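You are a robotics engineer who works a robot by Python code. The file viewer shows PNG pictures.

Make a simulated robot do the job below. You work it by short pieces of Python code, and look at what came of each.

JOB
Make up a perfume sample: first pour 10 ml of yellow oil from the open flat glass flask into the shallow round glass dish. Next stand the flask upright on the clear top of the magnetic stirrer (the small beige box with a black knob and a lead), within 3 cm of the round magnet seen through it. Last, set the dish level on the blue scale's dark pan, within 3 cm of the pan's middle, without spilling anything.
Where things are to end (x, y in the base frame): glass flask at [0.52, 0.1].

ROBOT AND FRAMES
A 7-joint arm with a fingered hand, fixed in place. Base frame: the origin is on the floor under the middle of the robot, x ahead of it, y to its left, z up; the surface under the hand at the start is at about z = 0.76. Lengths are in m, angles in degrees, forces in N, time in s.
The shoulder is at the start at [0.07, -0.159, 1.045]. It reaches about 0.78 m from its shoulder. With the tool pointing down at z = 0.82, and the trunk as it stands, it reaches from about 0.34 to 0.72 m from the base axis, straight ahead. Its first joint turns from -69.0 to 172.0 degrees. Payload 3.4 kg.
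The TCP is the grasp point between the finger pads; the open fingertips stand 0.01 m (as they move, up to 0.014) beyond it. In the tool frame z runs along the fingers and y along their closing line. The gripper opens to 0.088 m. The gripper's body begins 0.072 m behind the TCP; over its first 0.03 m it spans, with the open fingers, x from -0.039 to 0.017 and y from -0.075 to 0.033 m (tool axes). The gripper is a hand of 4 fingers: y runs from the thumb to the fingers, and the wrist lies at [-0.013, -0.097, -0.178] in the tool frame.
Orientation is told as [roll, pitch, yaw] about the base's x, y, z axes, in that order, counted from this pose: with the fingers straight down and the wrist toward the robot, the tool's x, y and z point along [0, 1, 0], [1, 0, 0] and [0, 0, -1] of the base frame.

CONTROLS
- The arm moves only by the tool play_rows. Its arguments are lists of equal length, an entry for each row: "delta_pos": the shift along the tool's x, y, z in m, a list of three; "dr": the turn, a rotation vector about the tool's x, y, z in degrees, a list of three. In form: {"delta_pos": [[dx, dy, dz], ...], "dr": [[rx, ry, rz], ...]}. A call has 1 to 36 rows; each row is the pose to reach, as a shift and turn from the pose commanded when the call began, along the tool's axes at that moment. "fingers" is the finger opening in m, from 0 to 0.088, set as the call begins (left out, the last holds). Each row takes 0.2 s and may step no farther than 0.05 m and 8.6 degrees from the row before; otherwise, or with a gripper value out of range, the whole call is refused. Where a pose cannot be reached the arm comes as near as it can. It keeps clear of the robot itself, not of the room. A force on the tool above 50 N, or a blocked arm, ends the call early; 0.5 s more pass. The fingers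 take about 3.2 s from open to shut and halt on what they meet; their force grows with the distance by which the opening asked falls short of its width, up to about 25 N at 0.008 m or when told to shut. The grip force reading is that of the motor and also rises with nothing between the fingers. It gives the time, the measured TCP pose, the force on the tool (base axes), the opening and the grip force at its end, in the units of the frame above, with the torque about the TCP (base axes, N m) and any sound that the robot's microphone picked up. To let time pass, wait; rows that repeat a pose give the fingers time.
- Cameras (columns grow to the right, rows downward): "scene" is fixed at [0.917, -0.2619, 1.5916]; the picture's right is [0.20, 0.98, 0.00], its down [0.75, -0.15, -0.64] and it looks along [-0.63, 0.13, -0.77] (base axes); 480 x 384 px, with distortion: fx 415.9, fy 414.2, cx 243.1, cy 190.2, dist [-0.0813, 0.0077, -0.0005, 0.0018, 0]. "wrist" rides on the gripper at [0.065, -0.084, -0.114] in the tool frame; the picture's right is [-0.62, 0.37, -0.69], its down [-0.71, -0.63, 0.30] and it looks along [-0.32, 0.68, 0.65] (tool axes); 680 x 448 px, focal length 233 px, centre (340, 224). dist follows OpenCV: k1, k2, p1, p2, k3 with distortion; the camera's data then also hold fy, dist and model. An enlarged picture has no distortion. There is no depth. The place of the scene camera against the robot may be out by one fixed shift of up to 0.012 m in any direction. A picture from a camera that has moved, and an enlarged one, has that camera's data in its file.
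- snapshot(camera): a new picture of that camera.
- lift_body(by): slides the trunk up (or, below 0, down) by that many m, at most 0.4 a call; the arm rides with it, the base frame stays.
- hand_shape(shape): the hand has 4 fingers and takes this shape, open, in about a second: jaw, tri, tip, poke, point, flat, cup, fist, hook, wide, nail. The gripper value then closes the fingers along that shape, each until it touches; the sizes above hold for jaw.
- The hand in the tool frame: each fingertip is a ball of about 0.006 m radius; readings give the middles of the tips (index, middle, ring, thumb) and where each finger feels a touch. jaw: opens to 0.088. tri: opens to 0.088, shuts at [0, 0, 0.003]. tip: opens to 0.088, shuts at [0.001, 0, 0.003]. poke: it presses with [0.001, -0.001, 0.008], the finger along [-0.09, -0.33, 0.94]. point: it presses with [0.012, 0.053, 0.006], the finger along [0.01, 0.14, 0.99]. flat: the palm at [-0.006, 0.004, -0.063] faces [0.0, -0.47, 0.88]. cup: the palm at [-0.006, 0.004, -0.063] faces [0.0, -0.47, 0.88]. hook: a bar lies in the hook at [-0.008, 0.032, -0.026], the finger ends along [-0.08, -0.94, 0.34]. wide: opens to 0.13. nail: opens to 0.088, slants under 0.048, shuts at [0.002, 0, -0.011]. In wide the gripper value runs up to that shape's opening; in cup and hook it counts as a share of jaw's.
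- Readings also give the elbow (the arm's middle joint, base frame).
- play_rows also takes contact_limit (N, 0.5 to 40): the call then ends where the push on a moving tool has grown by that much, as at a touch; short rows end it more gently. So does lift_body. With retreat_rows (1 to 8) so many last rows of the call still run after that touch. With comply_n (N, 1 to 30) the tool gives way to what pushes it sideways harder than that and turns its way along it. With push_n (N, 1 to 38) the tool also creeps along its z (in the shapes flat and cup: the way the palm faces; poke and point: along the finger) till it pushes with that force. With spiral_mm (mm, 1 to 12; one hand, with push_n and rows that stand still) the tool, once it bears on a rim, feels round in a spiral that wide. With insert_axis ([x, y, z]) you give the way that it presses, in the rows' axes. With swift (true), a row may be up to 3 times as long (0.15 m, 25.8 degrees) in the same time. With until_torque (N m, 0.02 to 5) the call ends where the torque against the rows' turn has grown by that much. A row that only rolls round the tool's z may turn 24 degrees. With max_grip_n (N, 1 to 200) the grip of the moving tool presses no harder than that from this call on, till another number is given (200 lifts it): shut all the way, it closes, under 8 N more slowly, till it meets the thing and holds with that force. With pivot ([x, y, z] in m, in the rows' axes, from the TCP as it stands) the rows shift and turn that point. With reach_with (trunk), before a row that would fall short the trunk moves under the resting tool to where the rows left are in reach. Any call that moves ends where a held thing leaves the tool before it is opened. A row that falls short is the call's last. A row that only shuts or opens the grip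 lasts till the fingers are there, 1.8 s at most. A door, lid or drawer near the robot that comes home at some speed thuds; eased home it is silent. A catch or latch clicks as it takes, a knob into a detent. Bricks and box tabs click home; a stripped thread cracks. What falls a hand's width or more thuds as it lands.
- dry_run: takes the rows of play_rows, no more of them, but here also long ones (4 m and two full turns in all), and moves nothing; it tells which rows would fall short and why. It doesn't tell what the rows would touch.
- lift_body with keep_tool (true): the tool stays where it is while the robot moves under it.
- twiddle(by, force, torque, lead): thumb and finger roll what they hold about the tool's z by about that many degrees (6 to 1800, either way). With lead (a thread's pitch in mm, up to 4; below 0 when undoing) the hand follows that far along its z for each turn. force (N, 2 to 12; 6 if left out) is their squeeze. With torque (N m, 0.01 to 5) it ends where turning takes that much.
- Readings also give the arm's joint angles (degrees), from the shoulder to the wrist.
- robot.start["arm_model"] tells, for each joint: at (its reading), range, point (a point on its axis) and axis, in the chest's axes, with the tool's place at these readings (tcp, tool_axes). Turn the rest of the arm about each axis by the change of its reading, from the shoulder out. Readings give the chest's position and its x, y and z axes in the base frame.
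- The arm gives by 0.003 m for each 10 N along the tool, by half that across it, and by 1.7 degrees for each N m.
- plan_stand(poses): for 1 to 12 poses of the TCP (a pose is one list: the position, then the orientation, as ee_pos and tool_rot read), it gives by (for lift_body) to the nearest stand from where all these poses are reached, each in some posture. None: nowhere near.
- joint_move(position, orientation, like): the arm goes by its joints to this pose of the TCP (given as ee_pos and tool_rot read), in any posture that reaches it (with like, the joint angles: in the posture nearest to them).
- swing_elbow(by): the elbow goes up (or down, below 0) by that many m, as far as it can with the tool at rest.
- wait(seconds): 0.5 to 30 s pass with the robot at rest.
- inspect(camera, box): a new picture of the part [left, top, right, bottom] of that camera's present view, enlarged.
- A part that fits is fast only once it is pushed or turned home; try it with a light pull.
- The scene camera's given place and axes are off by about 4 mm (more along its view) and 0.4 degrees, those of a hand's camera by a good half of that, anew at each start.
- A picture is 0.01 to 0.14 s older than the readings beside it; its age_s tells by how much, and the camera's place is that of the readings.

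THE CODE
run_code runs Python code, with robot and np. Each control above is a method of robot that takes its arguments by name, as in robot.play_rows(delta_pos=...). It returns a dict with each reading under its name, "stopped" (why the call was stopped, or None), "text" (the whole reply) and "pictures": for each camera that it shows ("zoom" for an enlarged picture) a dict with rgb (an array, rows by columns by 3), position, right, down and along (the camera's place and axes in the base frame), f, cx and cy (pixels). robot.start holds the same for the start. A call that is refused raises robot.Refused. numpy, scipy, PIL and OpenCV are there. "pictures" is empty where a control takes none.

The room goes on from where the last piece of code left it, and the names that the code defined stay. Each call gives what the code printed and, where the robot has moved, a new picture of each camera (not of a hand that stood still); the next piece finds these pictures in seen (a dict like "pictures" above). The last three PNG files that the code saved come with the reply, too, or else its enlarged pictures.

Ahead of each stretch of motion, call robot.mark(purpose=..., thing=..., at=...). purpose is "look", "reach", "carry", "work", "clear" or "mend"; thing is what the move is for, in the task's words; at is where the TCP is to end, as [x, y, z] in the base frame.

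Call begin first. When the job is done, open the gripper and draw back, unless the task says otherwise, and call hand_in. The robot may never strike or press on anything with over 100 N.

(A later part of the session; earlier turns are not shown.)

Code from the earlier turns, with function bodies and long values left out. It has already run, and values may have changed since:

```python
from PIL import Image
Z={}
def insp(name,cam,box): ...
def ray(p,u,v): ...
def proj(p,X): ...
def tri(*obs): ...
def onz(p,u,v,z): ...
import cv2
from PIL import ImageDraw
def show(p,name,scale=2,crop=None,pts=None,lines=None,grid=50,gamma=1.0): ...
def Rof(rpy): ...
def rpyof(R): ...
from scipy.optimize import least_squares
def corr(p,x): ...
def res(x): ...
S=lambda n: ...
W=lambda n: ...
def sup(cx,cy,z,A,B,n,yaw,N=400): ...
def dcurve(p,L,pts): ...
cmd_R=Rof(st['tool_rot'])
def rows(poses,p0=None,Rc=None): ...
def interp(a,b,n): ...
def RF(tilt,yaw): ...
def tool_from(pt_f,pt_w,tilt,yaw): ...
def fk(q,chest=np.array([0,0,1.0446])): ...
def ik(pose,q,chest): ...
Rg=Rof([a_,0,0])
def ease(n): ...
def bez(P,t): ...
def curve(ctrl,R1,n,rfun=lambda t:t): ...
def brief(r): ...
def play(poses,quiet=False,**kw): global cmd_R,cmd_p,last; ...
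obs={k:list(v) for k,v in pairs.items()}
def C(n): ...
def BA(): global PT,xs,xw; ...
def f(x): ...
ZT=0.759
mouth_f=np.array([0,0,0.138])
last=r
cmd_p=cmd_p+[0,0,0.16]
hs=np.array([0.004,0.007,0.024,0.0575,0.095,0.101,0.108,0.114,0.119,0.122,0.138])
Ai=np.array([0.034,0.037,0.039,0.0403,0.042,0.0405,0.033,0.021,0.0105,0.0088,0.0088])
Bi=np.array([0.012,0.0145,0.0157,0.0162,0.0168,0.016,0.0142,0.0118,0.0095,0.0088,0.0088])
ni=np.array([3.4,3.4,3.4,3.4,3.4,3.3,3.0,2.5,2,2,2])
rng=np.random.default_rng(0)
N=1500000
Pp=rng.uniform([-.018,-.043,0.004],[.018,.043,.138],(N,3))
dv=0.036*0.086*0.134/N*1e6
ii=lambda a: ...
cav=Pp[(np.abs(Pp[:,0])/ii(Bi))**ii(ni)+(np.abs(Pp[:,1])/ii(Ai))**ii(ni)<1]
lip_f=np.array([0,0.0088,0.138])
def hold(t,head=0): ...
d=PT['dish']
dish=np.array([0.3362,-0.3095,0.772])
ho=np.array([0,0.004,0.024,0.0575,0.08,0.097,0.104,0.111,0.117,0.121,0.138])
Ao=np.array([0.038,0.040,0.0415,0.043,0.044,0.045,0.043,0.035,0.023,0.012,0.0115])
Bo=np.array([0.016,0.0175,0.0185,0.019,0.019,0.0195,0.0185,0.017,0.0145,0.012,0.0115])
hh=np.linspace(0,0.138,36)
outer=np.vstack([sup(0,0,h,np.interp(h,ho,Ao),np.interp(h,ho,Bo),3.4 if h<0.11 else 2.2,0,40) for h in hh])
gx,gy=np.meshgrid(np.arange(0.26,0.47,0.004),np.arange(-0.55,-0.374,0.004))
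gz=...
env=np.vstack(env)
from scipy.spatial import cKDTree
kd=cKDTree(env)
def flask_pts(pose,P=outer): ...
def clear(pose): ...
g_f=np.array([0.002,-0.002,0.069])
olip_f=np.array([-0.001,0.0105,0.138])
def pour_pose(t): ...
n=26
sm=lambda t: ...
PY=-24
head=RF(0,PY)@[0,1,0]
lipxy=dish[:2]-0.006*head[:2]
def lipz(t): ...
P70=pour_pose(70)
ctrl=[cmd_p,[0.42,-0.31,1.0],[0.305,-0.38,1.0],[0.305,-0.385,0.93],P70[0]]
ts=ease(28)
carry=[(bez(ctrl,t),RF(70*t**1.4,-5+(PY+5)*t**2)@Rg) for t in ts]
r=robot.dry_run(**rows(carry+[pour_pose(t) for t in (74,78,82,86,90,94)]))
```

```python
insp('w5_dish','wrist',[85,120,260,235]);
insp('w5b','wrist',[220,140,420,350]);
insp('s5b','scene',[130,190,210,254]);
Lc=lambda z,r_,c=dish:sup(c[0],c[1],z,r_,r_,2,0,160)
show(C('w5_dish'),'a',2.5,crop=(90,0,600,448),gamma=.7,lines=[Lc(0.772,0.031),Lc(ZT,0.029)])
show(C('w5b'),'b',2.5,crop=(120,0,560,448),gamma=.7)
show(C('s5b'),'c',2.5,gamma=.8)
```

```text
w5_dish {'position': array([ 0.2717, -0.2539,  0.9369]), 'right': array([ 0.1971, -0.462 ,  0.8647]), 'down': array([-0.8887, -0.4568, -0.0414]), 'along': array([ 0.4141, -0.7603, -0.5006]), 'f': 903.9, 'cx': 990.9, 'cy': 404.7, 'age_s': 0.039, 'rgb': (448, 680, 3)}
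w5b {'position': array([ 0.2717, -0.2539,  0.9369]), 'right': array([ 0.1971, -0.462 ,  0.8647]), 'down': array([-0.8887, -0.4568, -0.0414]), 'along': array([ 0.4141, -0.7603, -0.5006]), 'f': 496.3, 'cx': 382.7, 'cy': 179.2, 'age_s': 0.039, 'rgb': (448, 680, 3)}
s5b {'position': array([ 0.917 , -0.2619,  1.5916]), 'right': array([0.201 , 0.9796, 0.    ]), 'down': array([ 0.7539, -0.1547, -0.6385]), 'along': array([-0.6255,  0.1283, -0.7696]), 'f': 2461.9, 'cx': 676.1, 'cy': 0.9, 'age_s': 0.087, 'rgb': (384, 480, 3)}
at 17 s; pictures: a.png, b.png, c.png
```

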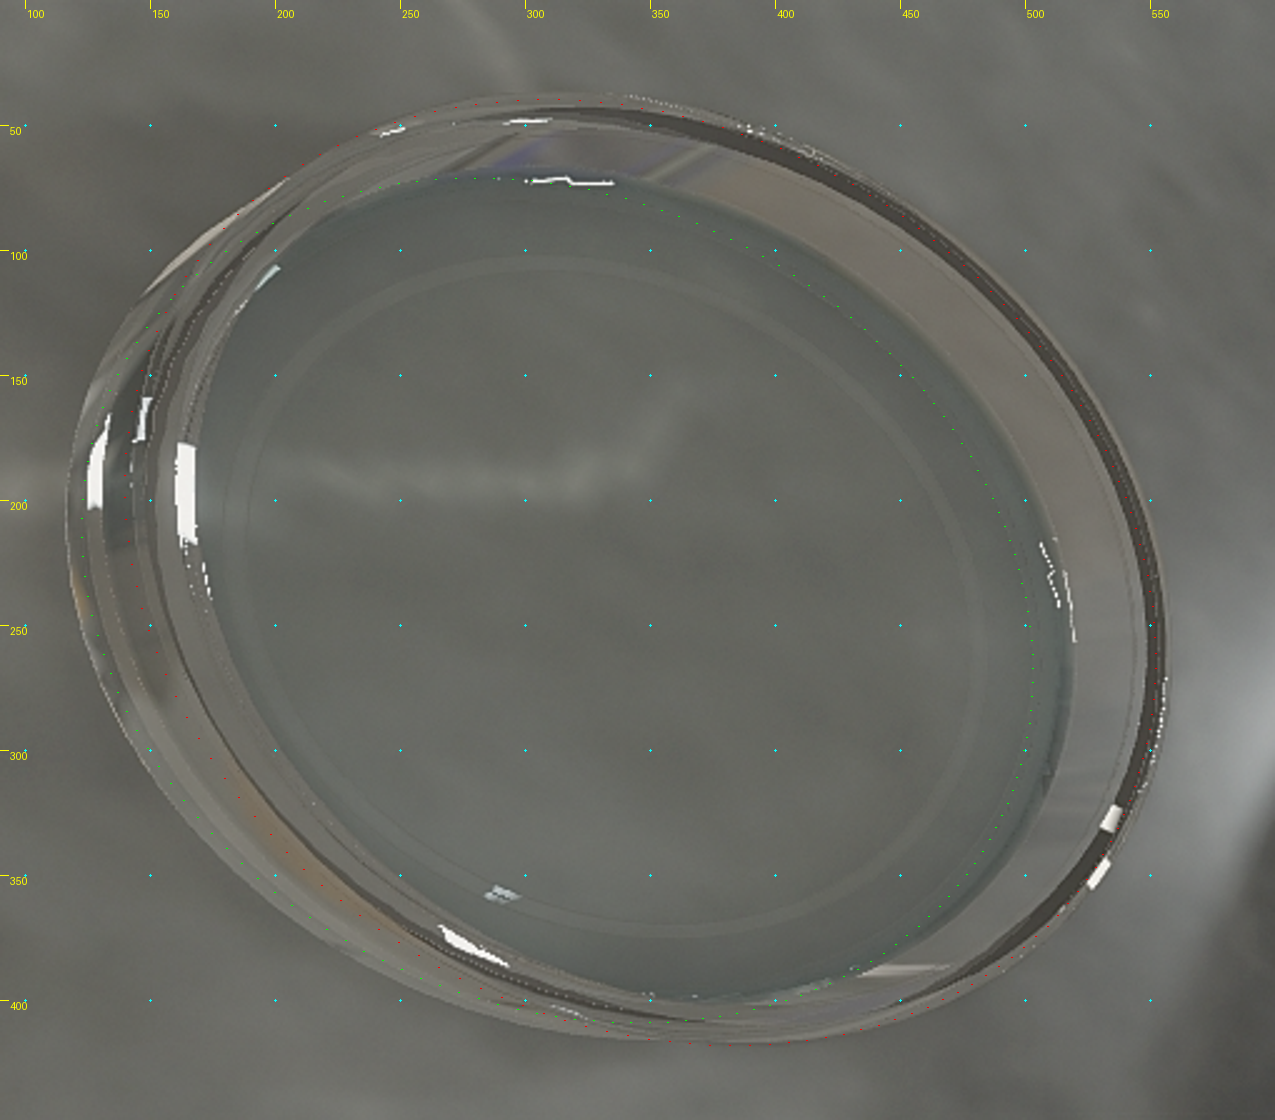

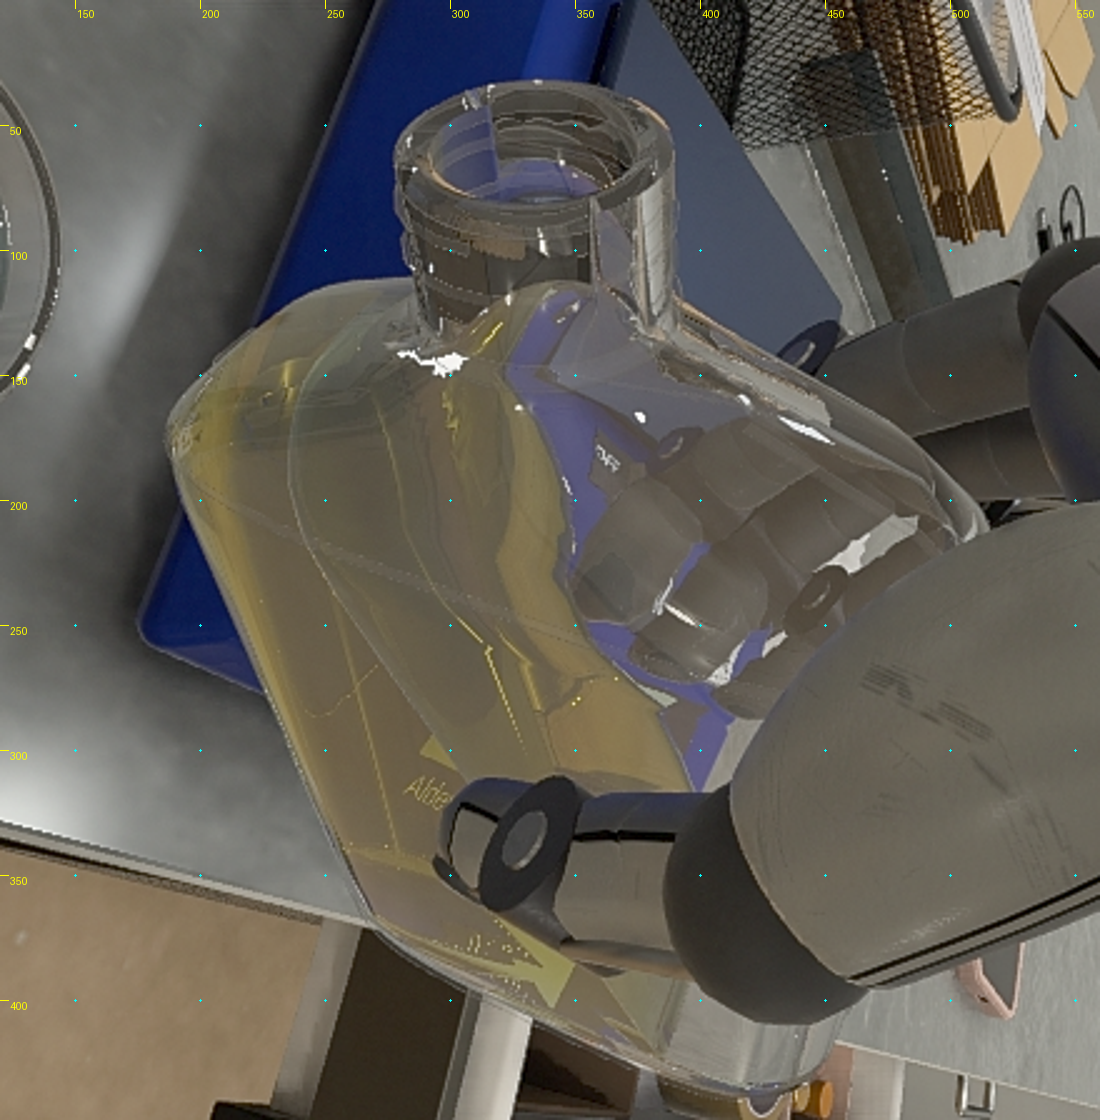

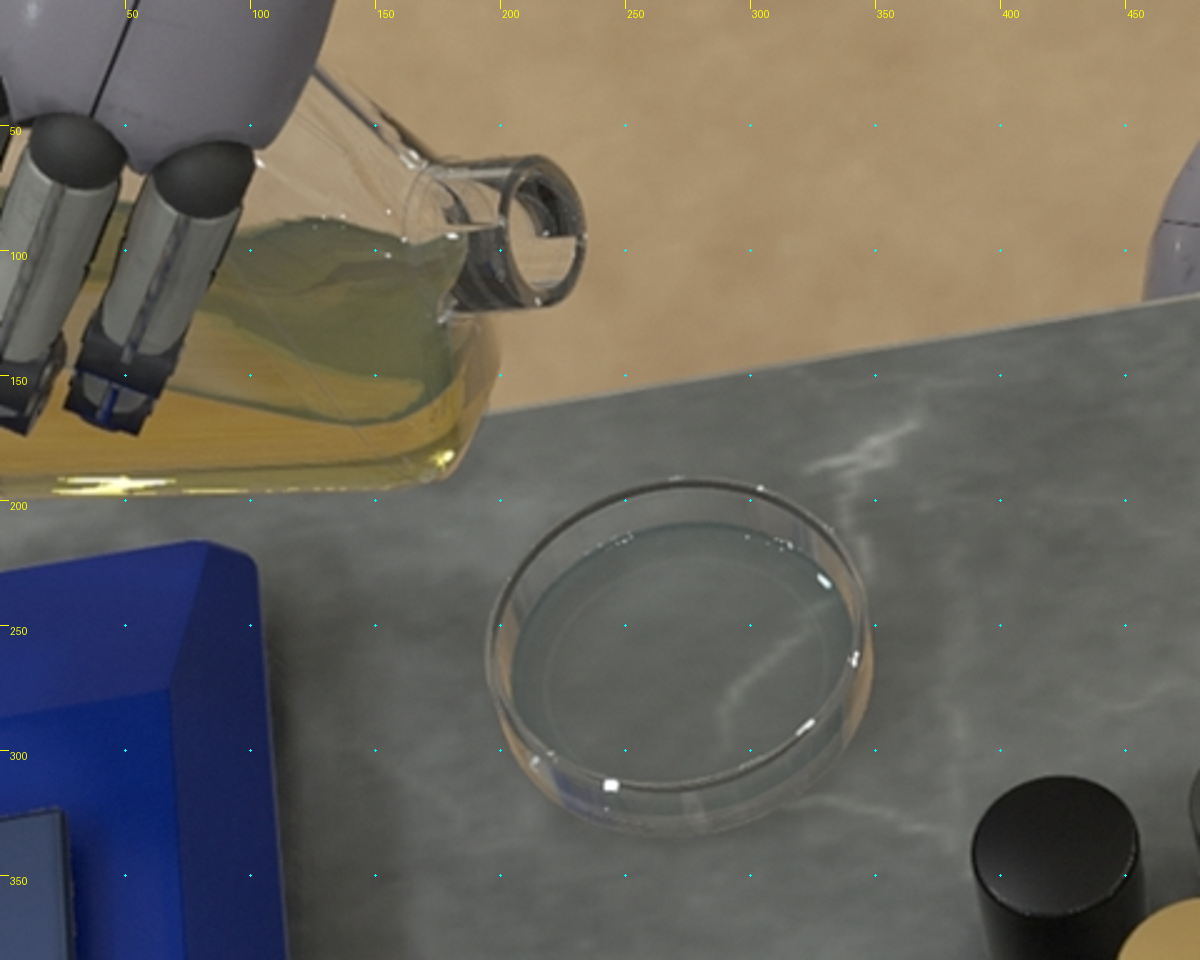

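```python
m5=tri((C('s5b'),218.5,92.5),(C('w5b'),333,60));print('mouth',m5,'model',flask_pts((cmd_p,cmd_R),np.array([-0.001,0,0.138])))
def fitcirc(data,x0,fix=None):
    def f(x):
        L=sup(x[0],x[1],x[2],x[3],x[3],2,0,360)
        r=np.concatenate([dcurve(C(n_),L,p_) for n_,p_ in data])
        if fix is not None: r=np.r_[r,(x[:len(fix)]-fix)/0.00002]
        return r
    r=least_squares(f,x0,x_scale=0.001);return r.x,r.cost
wr=np.array([(560,93),(700,110),(850,168),(990,268),(1090,390),(1150,530),(1168,650),(1150,780),(1090,895),(980,990),(860,1035),(420,115),(340,150)])/2.5+[90,0]
sr=np.array([(550,106),(700,133),(820,212),(875,330),(128,450),(160,318),(250,205),(380,132),(490,738),(640,708),(780,622),(330,716),(200,632)])/5+[110,110]
rim,c_=fitcirc([('w5_dish',wr),('s_dish',sr)],[*dish,0.031]);print(rim,c_)
wq=np.array([(450,172),(560,169),(680,192),(800,245),(900,320),(985,415),(1040,510),(1072,620),(1068,720),(1030,820),(960,905),(880,958)])/2.5+[90,0]
sq=np.array([(178,480),(200,390),(260,310),(340,245),(440,207),(550,195),(660,208),(760,252),(820,320),(850,390)])/5+[110,110]
liq,c_=fitcirc([('w5_dish',wq),('s_dish',sq)],[*rim[:2],0.764,0.029],rim[:2]);print(liq,c_)
# oil line in flask
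def waterline(pose,V,off=np.zeros(3)):
    F=pose[1]@Rg.T;up=F.T@[0,0,1];lv=np.sort(cav@up)[int(V/dv)]
    pts=np.vstack([sup(0,0,h,np.interp(h,hs,Ai),np.interp(h,hs,Bi),np.interp(h,hs,ni),0,400) for h in np.linspace(0.004,0.138,200)])
    pts=pts[np.abs(pts@up-lv)<0.0002];return flask_pts(pose,pts)+off
pose=(np.array(last['ee_pos']),Rof(last['tool_rot']))
off=m5[0]-flask_pts(pose,mouth_f);print(off)
L=[waterline(pose,117,off),waterline(pose,135,off),flask_pts(pose,sup(0,0,0.002,0.0395,0.017,3.4,0,200))+off]
show(C('w5b'),'b',2.5,crop=(120,0,560,448),gamma=.7,lines=L)
show(C('s5'),'c',4,crop=(20,110,300,280),gamma=.8,lines=L)
```

```text
mouth (array([ 0.3315, -0.3165,  0.8751]), [0.0004, 0.0004]) model [ 0.3323 -0.3183  0.8749]
[ 0.3366 -0.3098  0.7732  0.0311] 8.666290479609707
[ 0.3366 -0.3098  0.7645  0.0282] 13.244843114697948
[-0.0012  0.0019 -0.0002]
at 17 s; pictures: b.png, c.png
```

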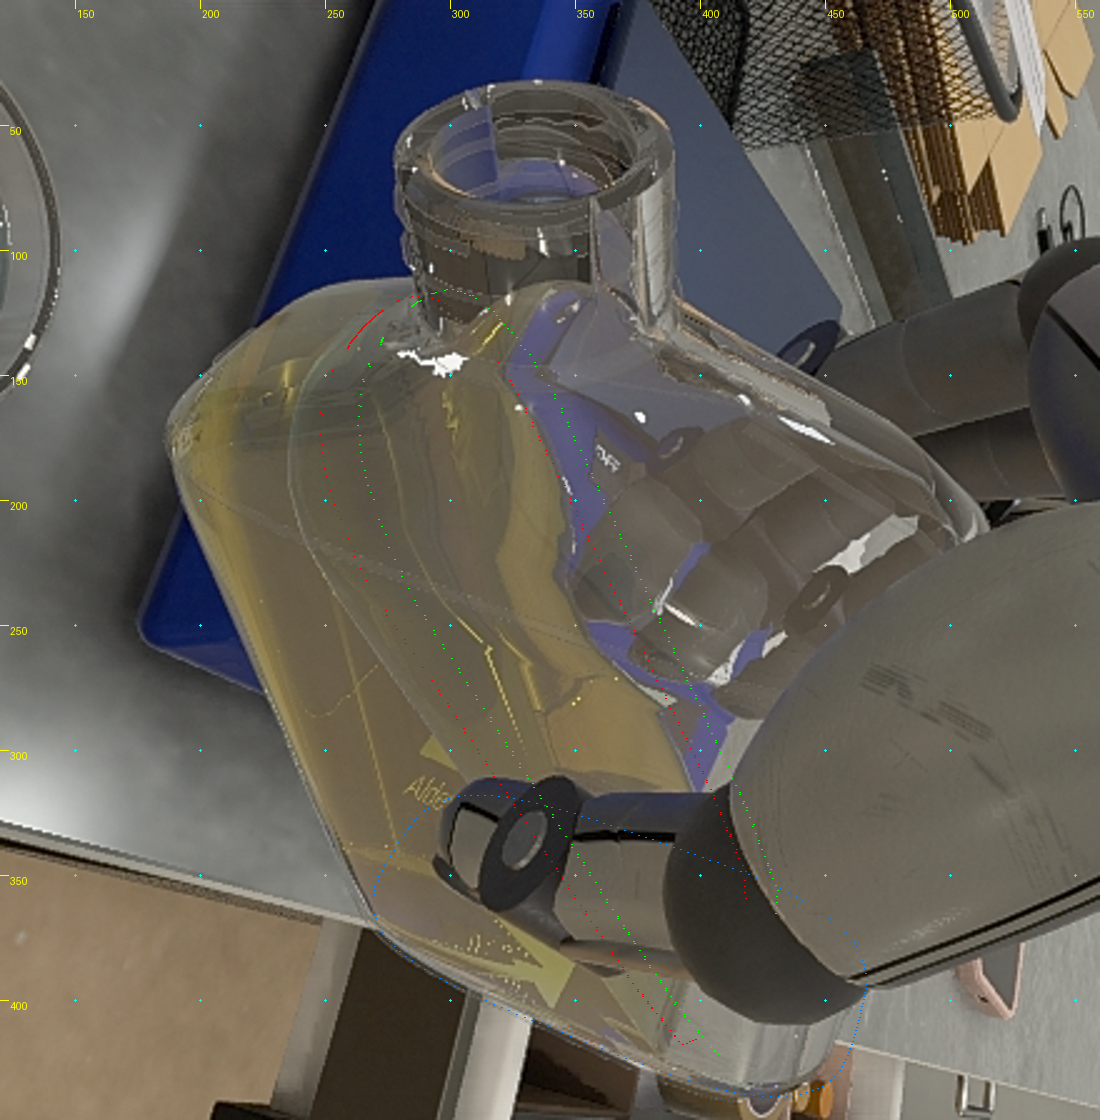

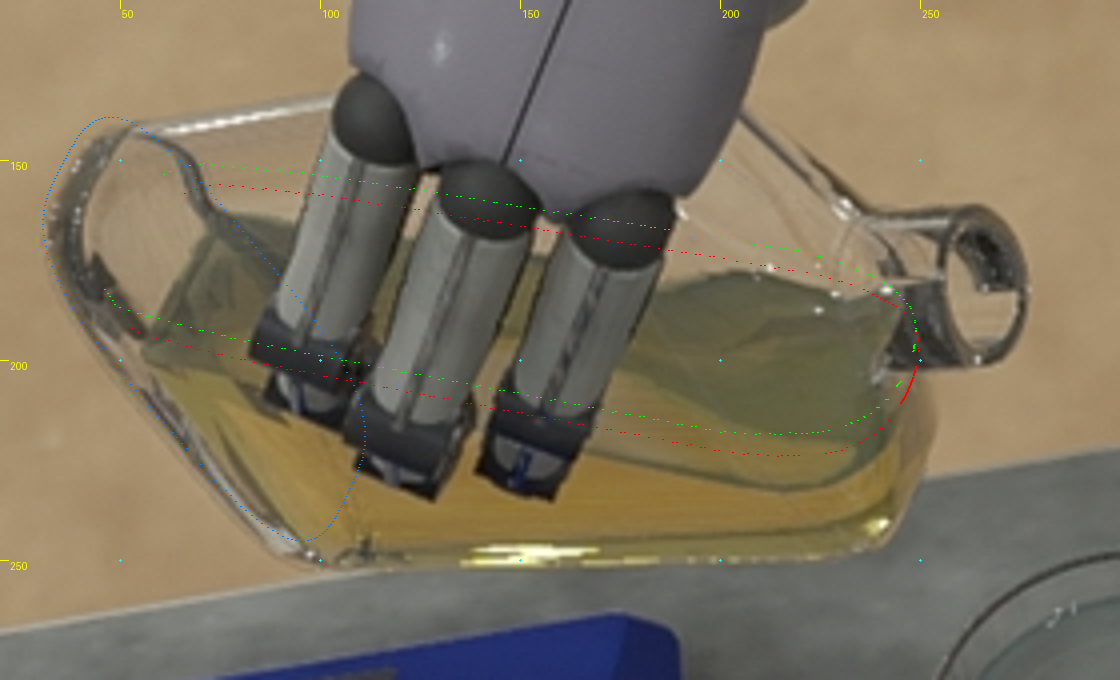

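```python
from scipy.ndimage import map_coordinates, gaussian_filter1d
dish=np.array([0.3366,-0.3098,0.7732])
zz=np.arange(0.756,0.780,0.0001)
def unwrap(p,span=55):
    v=dish[:2]-p['position'][:2];a0=np.arctan2(v[1],v[0]);az=a0+np.radians(np.linspace(-span,span,221))
    rr=np.interp(zz,[0.7558,0.7732],[0.0274,0.029])
    X=np.stack([dish[0]+rr[:,None]*np.cos(az),dish[1]+rr[:,None]*np.sin(az),zz[:,None]+0*az],-1)
    uv=proj(p,X)-0.5
    return np.stack([map_coordinates(p['rgb'][...,c].astype(float),[uv[...,1],uv[...,0]],order=1) for c in range(3)],-1)
def qinsp(name,cam,box):
    r=robot.inspect(camera=cam,box=box);Z[name]=r['pictures']['zoom'];return r
def strips(names,fn):
    U=np.hstack([np.pad(unwrap(C(n_))[::-1],((0,0),(0,4),(0,0))) for n_ in names])
    U=np.clip((U-40)*2.2,0,255).astype(np.uint8)
    I=Image.fromarray(U).resize((int(U.shape[1]*1.4),U.shape[0]*3),Image.BICUBIC);D=ImageDraw.Draw(I)
    for z in np.arange(0.758,0.779,0.001):
        y=(zz[-1]-z)/0.0001*3+1.5;D.text((0,y-5),'%.3f'%z,fill=(255,255,0))
        for i in range(len(names)): D.line([(i*225*1.4+150,y),(i*225*1.4+158,y)],fill=(255,0,0))
    I.save(fn+'.png')
lipxy=dish[:2]-0.008*head[:2]+[0.001,-0.0005]
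robot.mark(purpose='work',thing='pour 10 ml of oil from the glass flask into the glass dish',at=pour_pose(88)[0].tolist())
play([pour_pose(70+12*t) for t in ease(10)]);tilt=82
qinsp('w6','wrist',[90,90,370,275]);qinsp('s6','scene',[130,190,210,254])
pose=(np.array(last['ee_pos']),Rof(last['tool_rot']))
show(C('w6'),'a',2,gamma=.7,lines=[waterline(pose,105,off),waterline(pose,117,off)]);show(C('s6'),'b',2,gamma=.8)
strips(['s5b','s6','w5_dish','w6'],'c')
```

```text
{'stopped': None, 'time_s': 19.9, 'ee_pos': [0.3072, -0.3836, 0.8413], 'tool_rot': [-31.9, 0.1, -24.1], 'ft_force': [-0.3, -0.1, -2.9], 'moment': [0.02, 0.01, 0.02], 'grip_width': 0.0288, 'grip_force': 19.7, 'fingertips': [[0.0043, 0.0209, 0.0023], [-0.009, 0.0211, 0.0027], [-0.0232, 0.021, -0.0003], [-0.0004, -0.0229, 0.0029]], 'touch': [[0.0054, 0.018, 0.0026], [-0.008, 0.0181, 0.0028], [-0.0231, 0.0168, 0.0001], [0.0006, -0.0193, 0.0026]], 'joint angles': [101.9, -10.1, -28.3, 129.5, 18.3, 47.6, 7.1], 'elbow': [0.3465, -0.1238, 1.2381], "joints allow a turn about the tool's z of": [320.0, -220.0], 'chest position': [0.0009, -0.0018, 1.2057]}
cmd [ 0.3086 -0.3828  0.841 ] [-32.   0. -24.]
at 20 s; pictures: scene, wrist, a.png, b.png, c.png
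```

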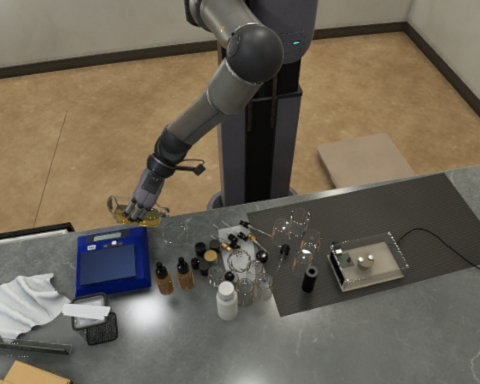

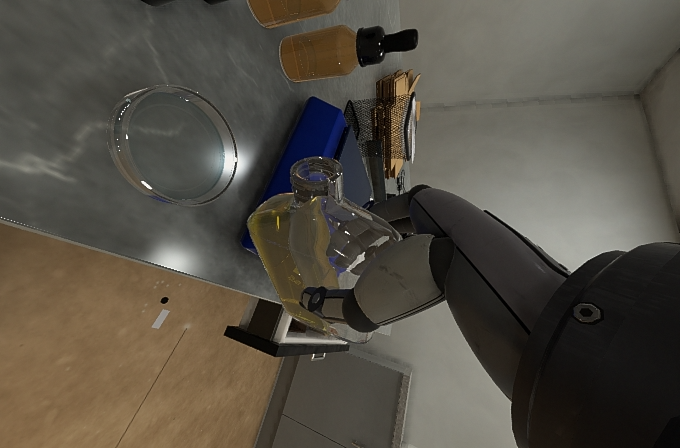

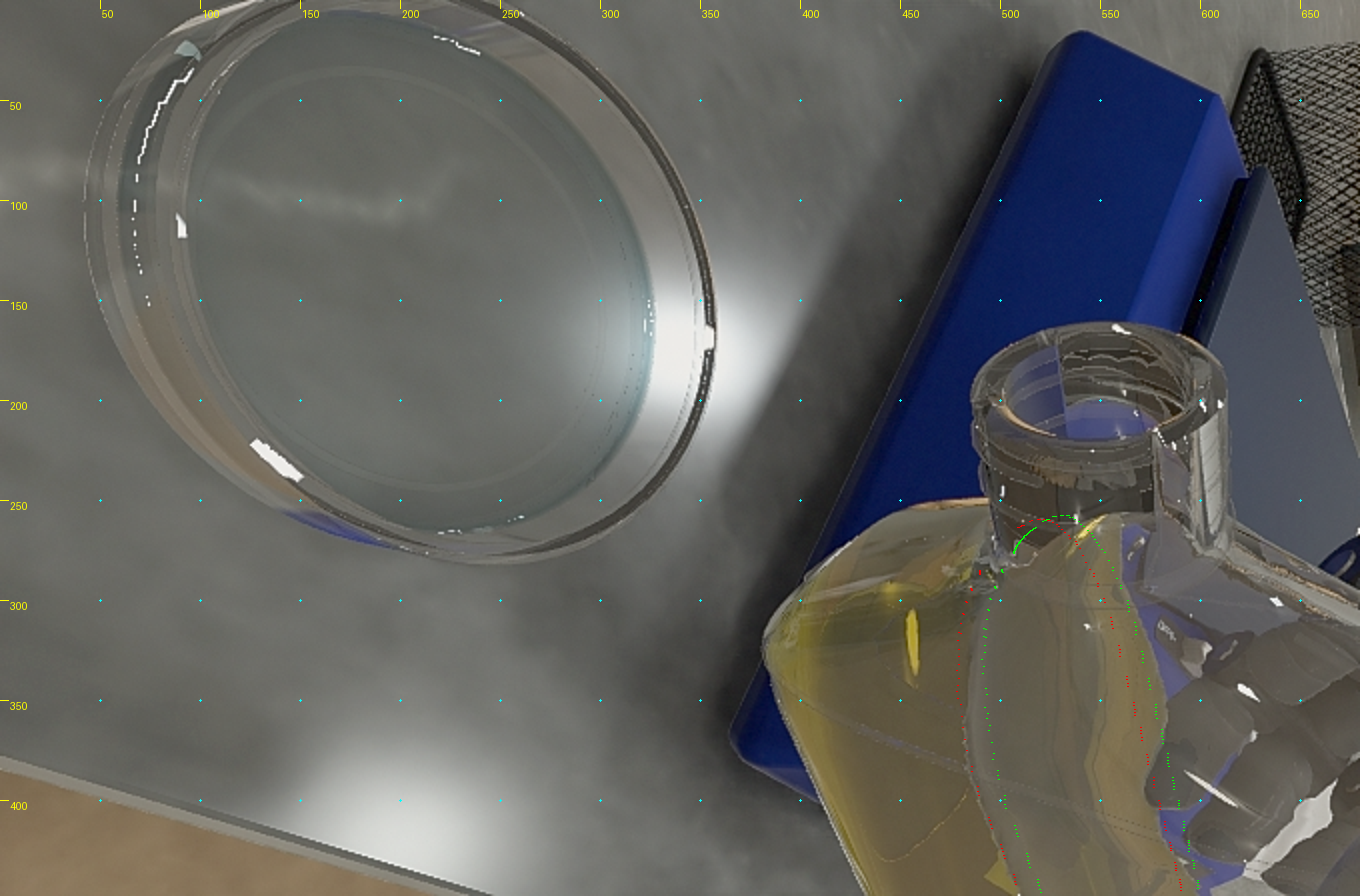

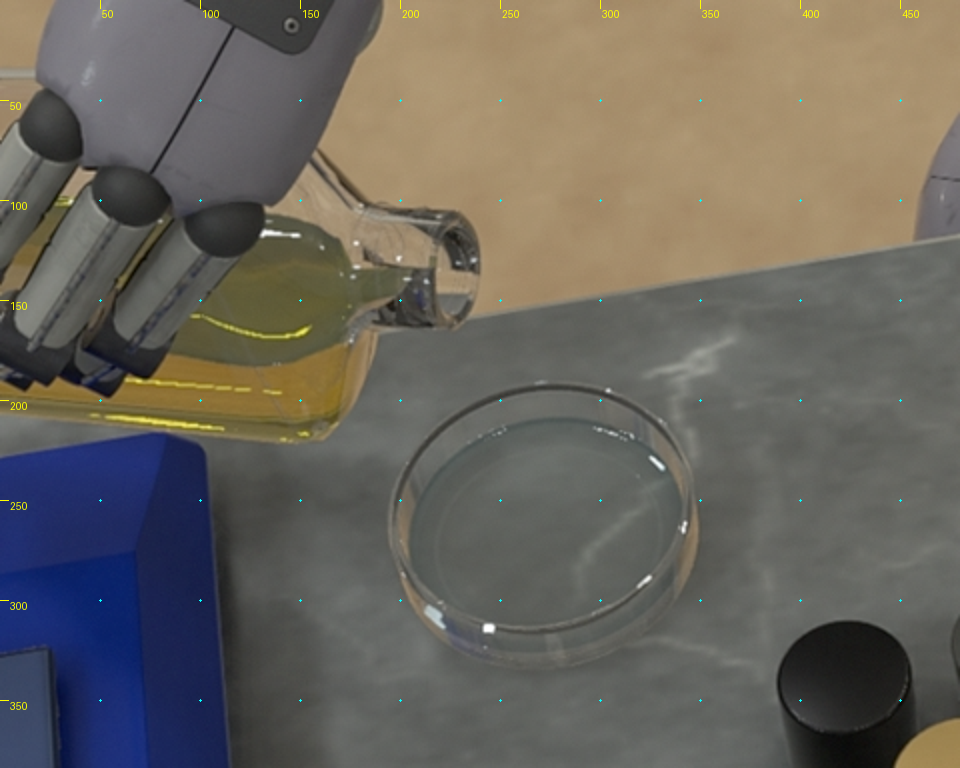

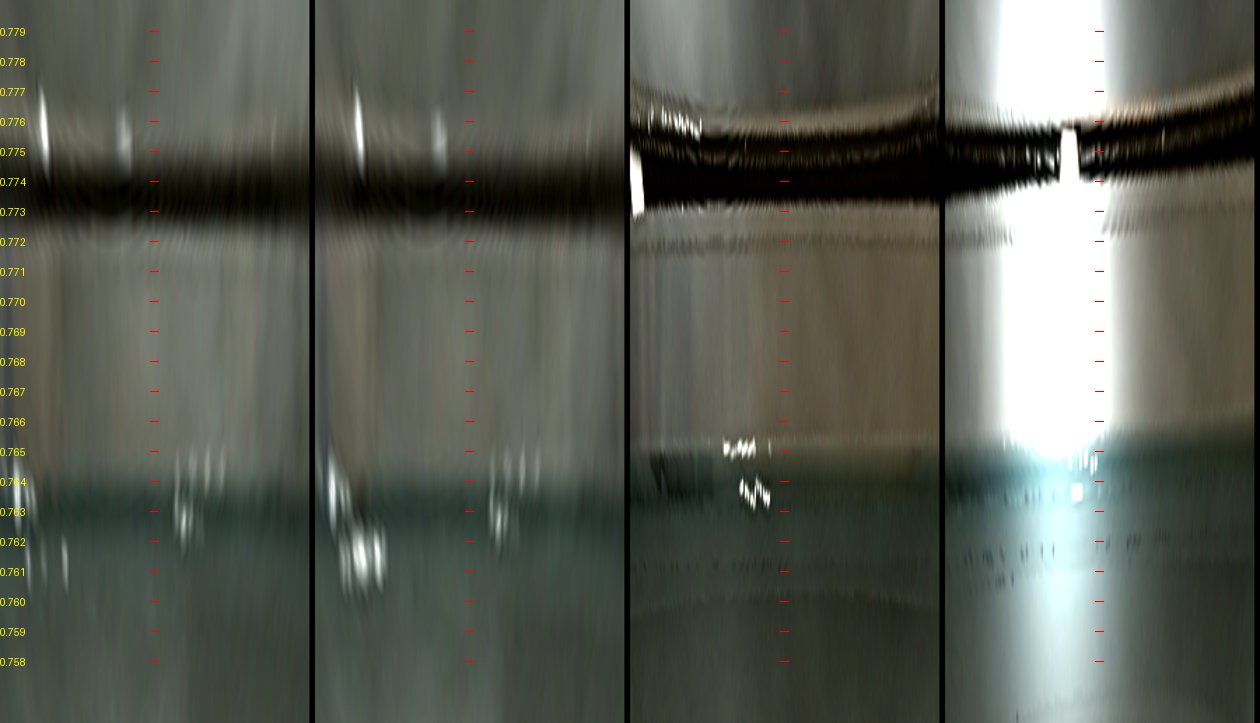

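```python
def level(n_):
    U=unwrap(C(n_));P=np.median(U[:,30:190],axis=1)
    g=gaussian_filter1d(P,2,axis=0,order=1);m=(zz>0.7625)&(zz<0.7712)
    return [round(float(zz[m][np.argmax(g[m,c])]),4) for c in range(3)],P[60].round(0).tolist()
print(level('s5b'),level('s6'),level('w5_dish'))
k_=6
def look():
    global k_
    k_+=1
    qinsp(f'w{k_}','wrist',[85,55,375,246]);r=qinsp(f's{k_}','scene',[130,190,210,254])
    print(k_,r.get('time_s'),tilt,level(f's{k_}'))
def view():
    show(C(f'w{k_}'),'a',1.5,gamma=.7,grid=0);show(C(f's{k_}'),'b',3,crop=(120,70,400,350),gamma=.8,grid=0)
    strips(['s6',f's{k_}','w6',f'w{k_}'],'c')
def tilt_to(t1,n,**kw):
    global tilt
    r=play([pour_pose(tilt+(t1-tilt)*t) for t in np.arange(1,n+1)/n],quiet=True,**kw);tilt=t1
    print('t',r['time_s'],r['ee_pos'],r['tool_rot'],r['ft_force'],r.get('sound'))
tilt_to(85,6);look();view()
```

```text
([0.764, 0.764, 0.764], [66.0, 72.0, 68.0]) ([0.764, 0.764, 0.7639], [66.0, 73.0, 70.0]) ([0.7649, 0.765, 0.765], [62.0, 65.0, 61.0])
t 22.2 [0.3082, -0.382, 0.842] [-35.1, 0.1, -24.1] [-0.1, 0.4, -2.6] None
7 None 85 ([0.7639, 0.7639, 0.7639], [66.0, 72.0, 69.0])
at 23 s; pictures: scene, wrist, a.png, b.png, c.png
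```

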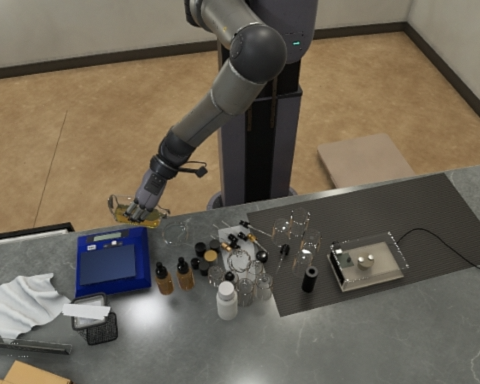

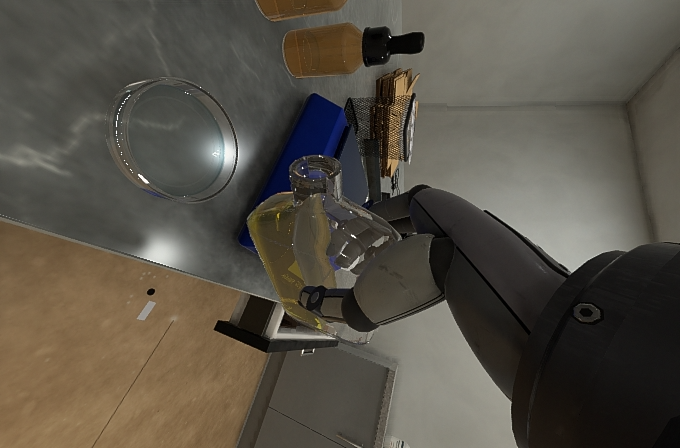

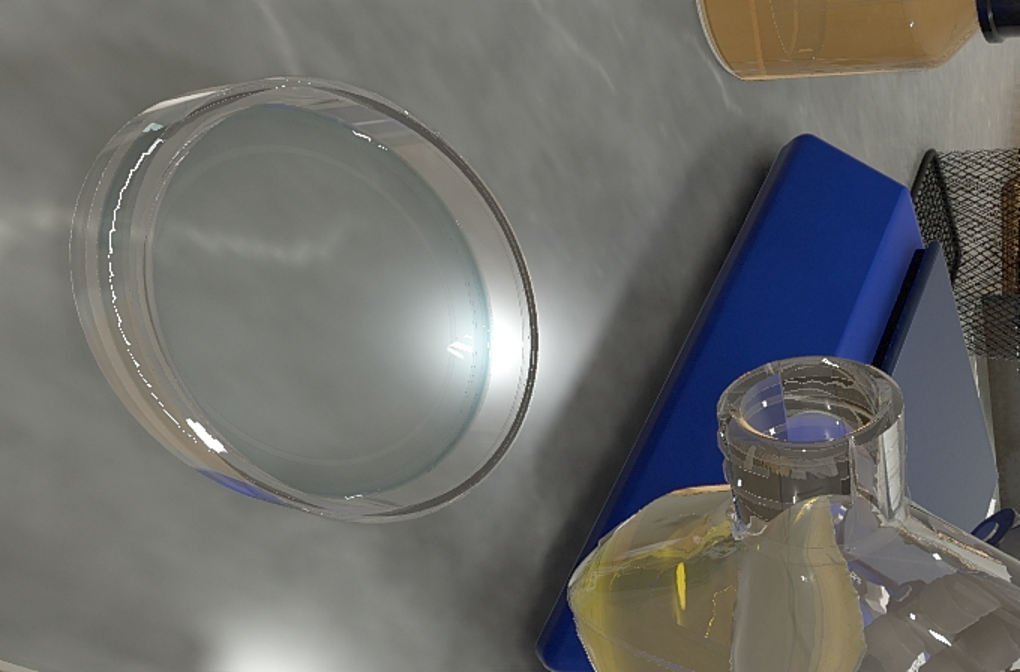

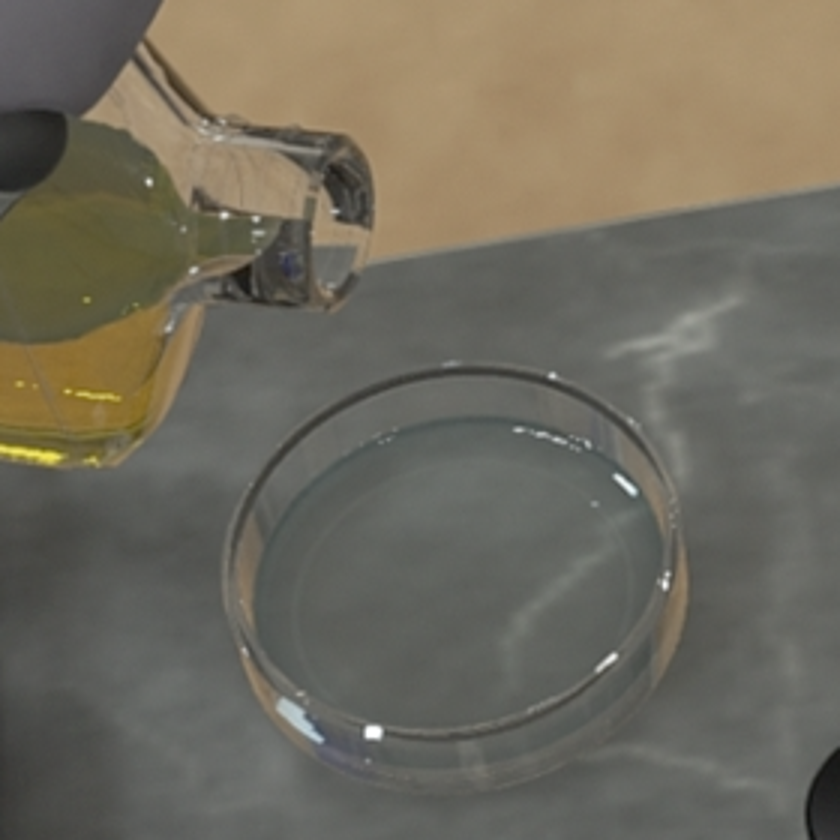

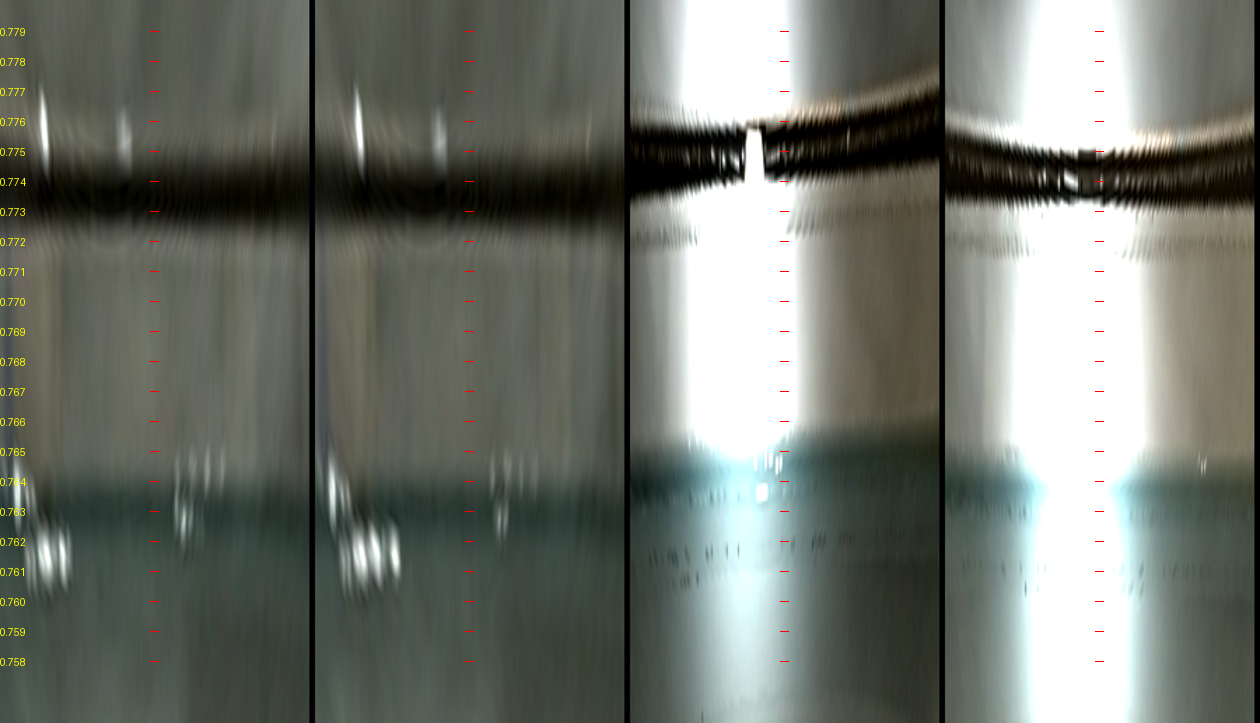

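```python
def stream(n_):
    im=Z[n_]['rgb'].astype(float);ref=Z['s7']['rgb'].astype(float)
    y=lambda a:cv2.GaussianBlur((a[...,0]+a[...,1])/2-a[...,2],(0,0),1.2)
    d=(y(im)-y(ref))[175:275,215:300]
    return int((d>10).sum())
print(stream('s6'))
for t1 in (86.2,87.2,88.2):
    tilt_to(t1,3);look();s_=stream(f's{k_}');print('stream',s_)
    if s_>25 or level(f's{k_}')[0][2]>0.7642: break
view()
```

```text
0
t 24.3 [0.3088, -0.3826, 0.8435] [-36.1, -0.1, -24.1] [0.1, -0.1, -3.1] None
8 None 86.2 ([0.7639, 0.7639, 0.7639], [66.0, 72.0, 69.0])
stream 0
t 25.8 [0.3082, -0.3826, 0.8447] [-37.1, 0.0, -24.1] [-0.4, 0.6, -2.7] None
9 None 87.2 ([0.7639, 0.7639, 0.7639], [66.0, 72.0, 69.0])
stream 0
t 27.4 [0.3084, -0.3822, 0.8456] [-38.3, -0.1, -24.2] [0.3, -0.9, -3.1] None
10 None 88.2 ([0.7639, 0.7639, 0.7639], [66.0, 72.0, 69.0])
stream 0
at 29 s; pictures: scene, wrist, a.png, b.png, c.png
```

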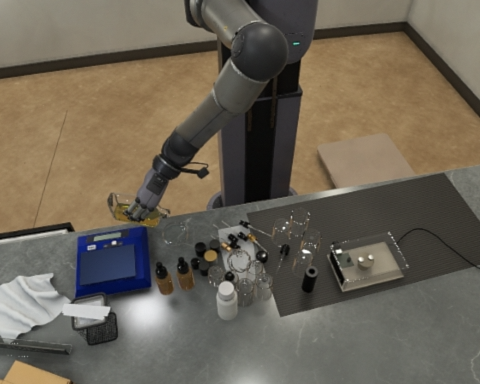

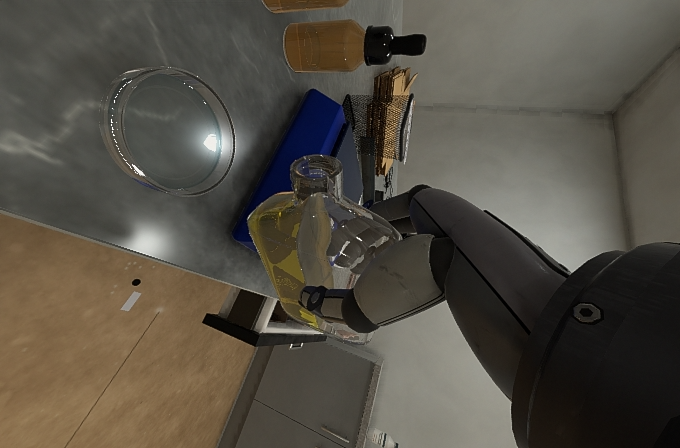

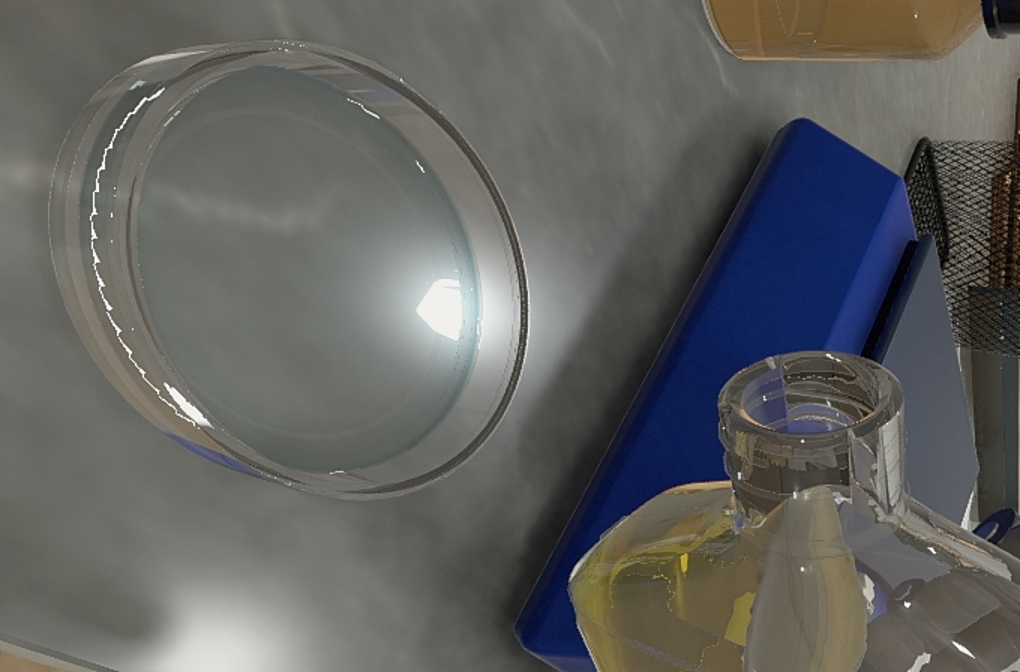

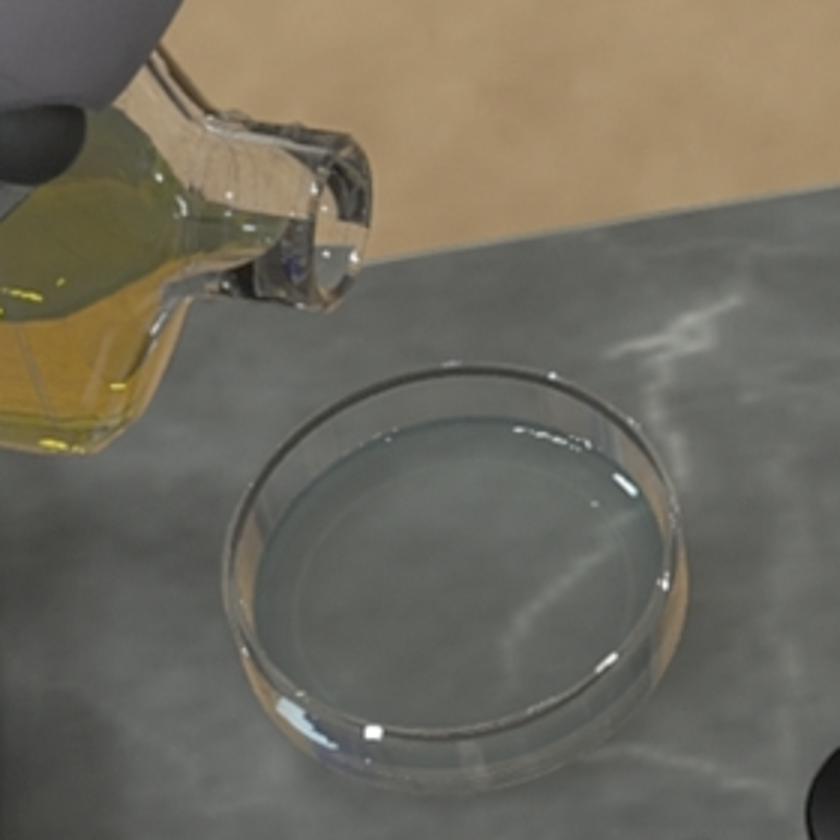

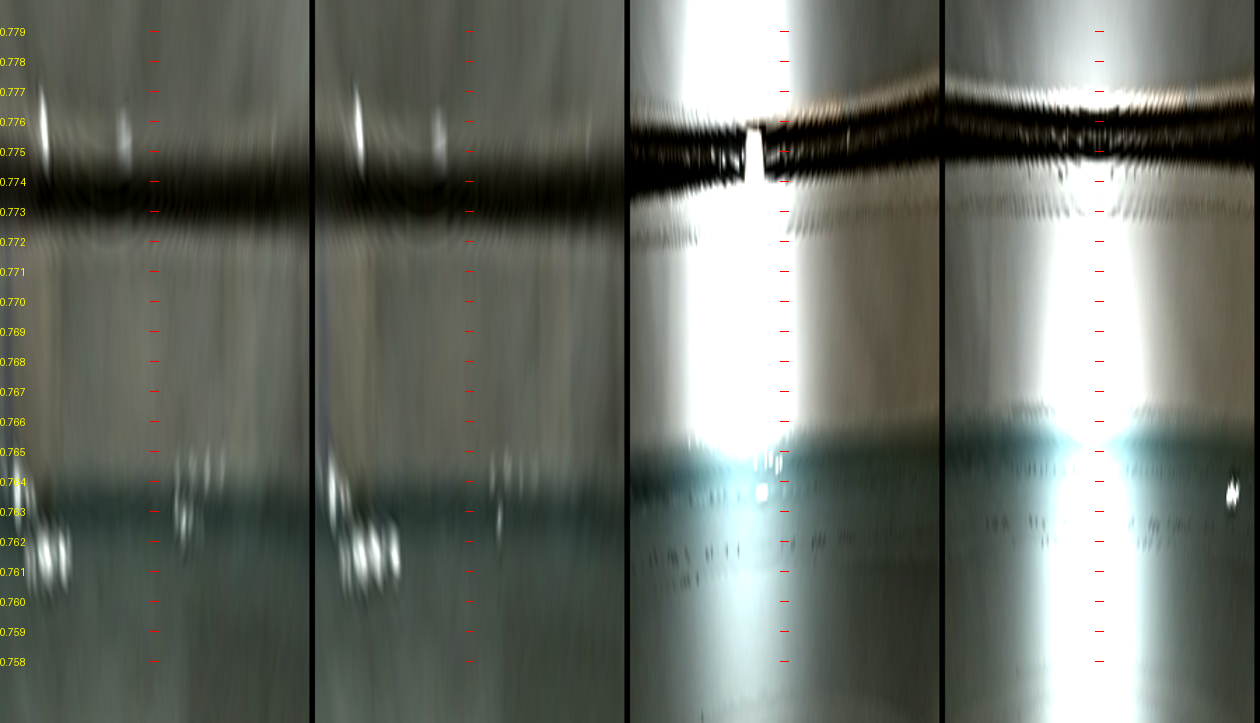

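```python
import time
def lipz(t): return np.interp(t,[50,60,70,78,83,88.2,93,100],[0.91,0.887,0.865,0.847,0.837,0.836,0.832,0.832])
L0=0.76395;MLMM=2.55
def ml():
    global k_
    k_+=1;qinsp(f's{k_}','scene',[130,190,210,254]);lv=level(f's{k_}');s_=stream(f's{k_}')
    v=(lv[0][2]-L0)*1000*MLMM;print(k_,round(tilt,1),lv,'stream',s_,'ml',round(v,1));return v,s_
hist=[];flow=False;back=False
for i in range(6):
    tilt_to(tilt+0.8,2);v,s_=ml()
    if s_>25 or v>0.5: flow=True;hist=[0,v];break
if flow:
    for i in range(25):
        rate=(hist[-1]-hist[-3])/2 if len(hist)>2 else hist[-1]-hist[-2]
        if hist[-1]+2*rate>=9.6:
            tpour=tilt;tilt_to(tilt-6,2);back=True;break
        if len(hist)>5 and hist[-1]-hist[-5]<0.6: break
        v,s_=ml();hist.append(v)
print(flow,back,np.round(hist,1));look();view()
```

```text
t 29.5 [0.3088, -0.3818, 0.8457] [-38.9, -0.2, -24.0] [-0.1, -0.2, -2.1] None
11 89.0 ([0.7639, 0.7639, 0.7639], [66.0, 72.0, 68.0]) stream 0 ml -0.1
t 31.0 [0.3094, -0.3813, 0.8455] [-39.6, -0.2, -24.0] [-0.2, -1.2, -2.4] None
12 89.8 ([0.7639, 0.7639, 0.7639], [66.0, 72.0, 69.0]) stream 221 ml -0.1
13 89.8 ([0.764, 0.7639, 0.7639], [66.0, 72.0, 69.0]) stream 217 ml -0.1
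14 89.8 ([0.7639, 0.7639, 0.7639], [65.0, 72.0, 69.0]) stream 217 ml -0.1
15 89.8 ([0.764, 0.7639, 0.7639], [66.0, 72.0, 68.0]) stream 217 ml -0.1
16 89.8 ([0.7639, 0.7639, 0.7639], [66.0, 72.0, 69.0]) stream 215 ml -0.1
True False [ 0.  -0.1 -0.1 -0.1 -0.1 -0.1]
17 None 89.8 ([0.7639, 0.7639, 0.7639], [66.0, 72.0, 69.0])
at 32 s; pictures: scene, wrist, a.png, b.png, c.png
```

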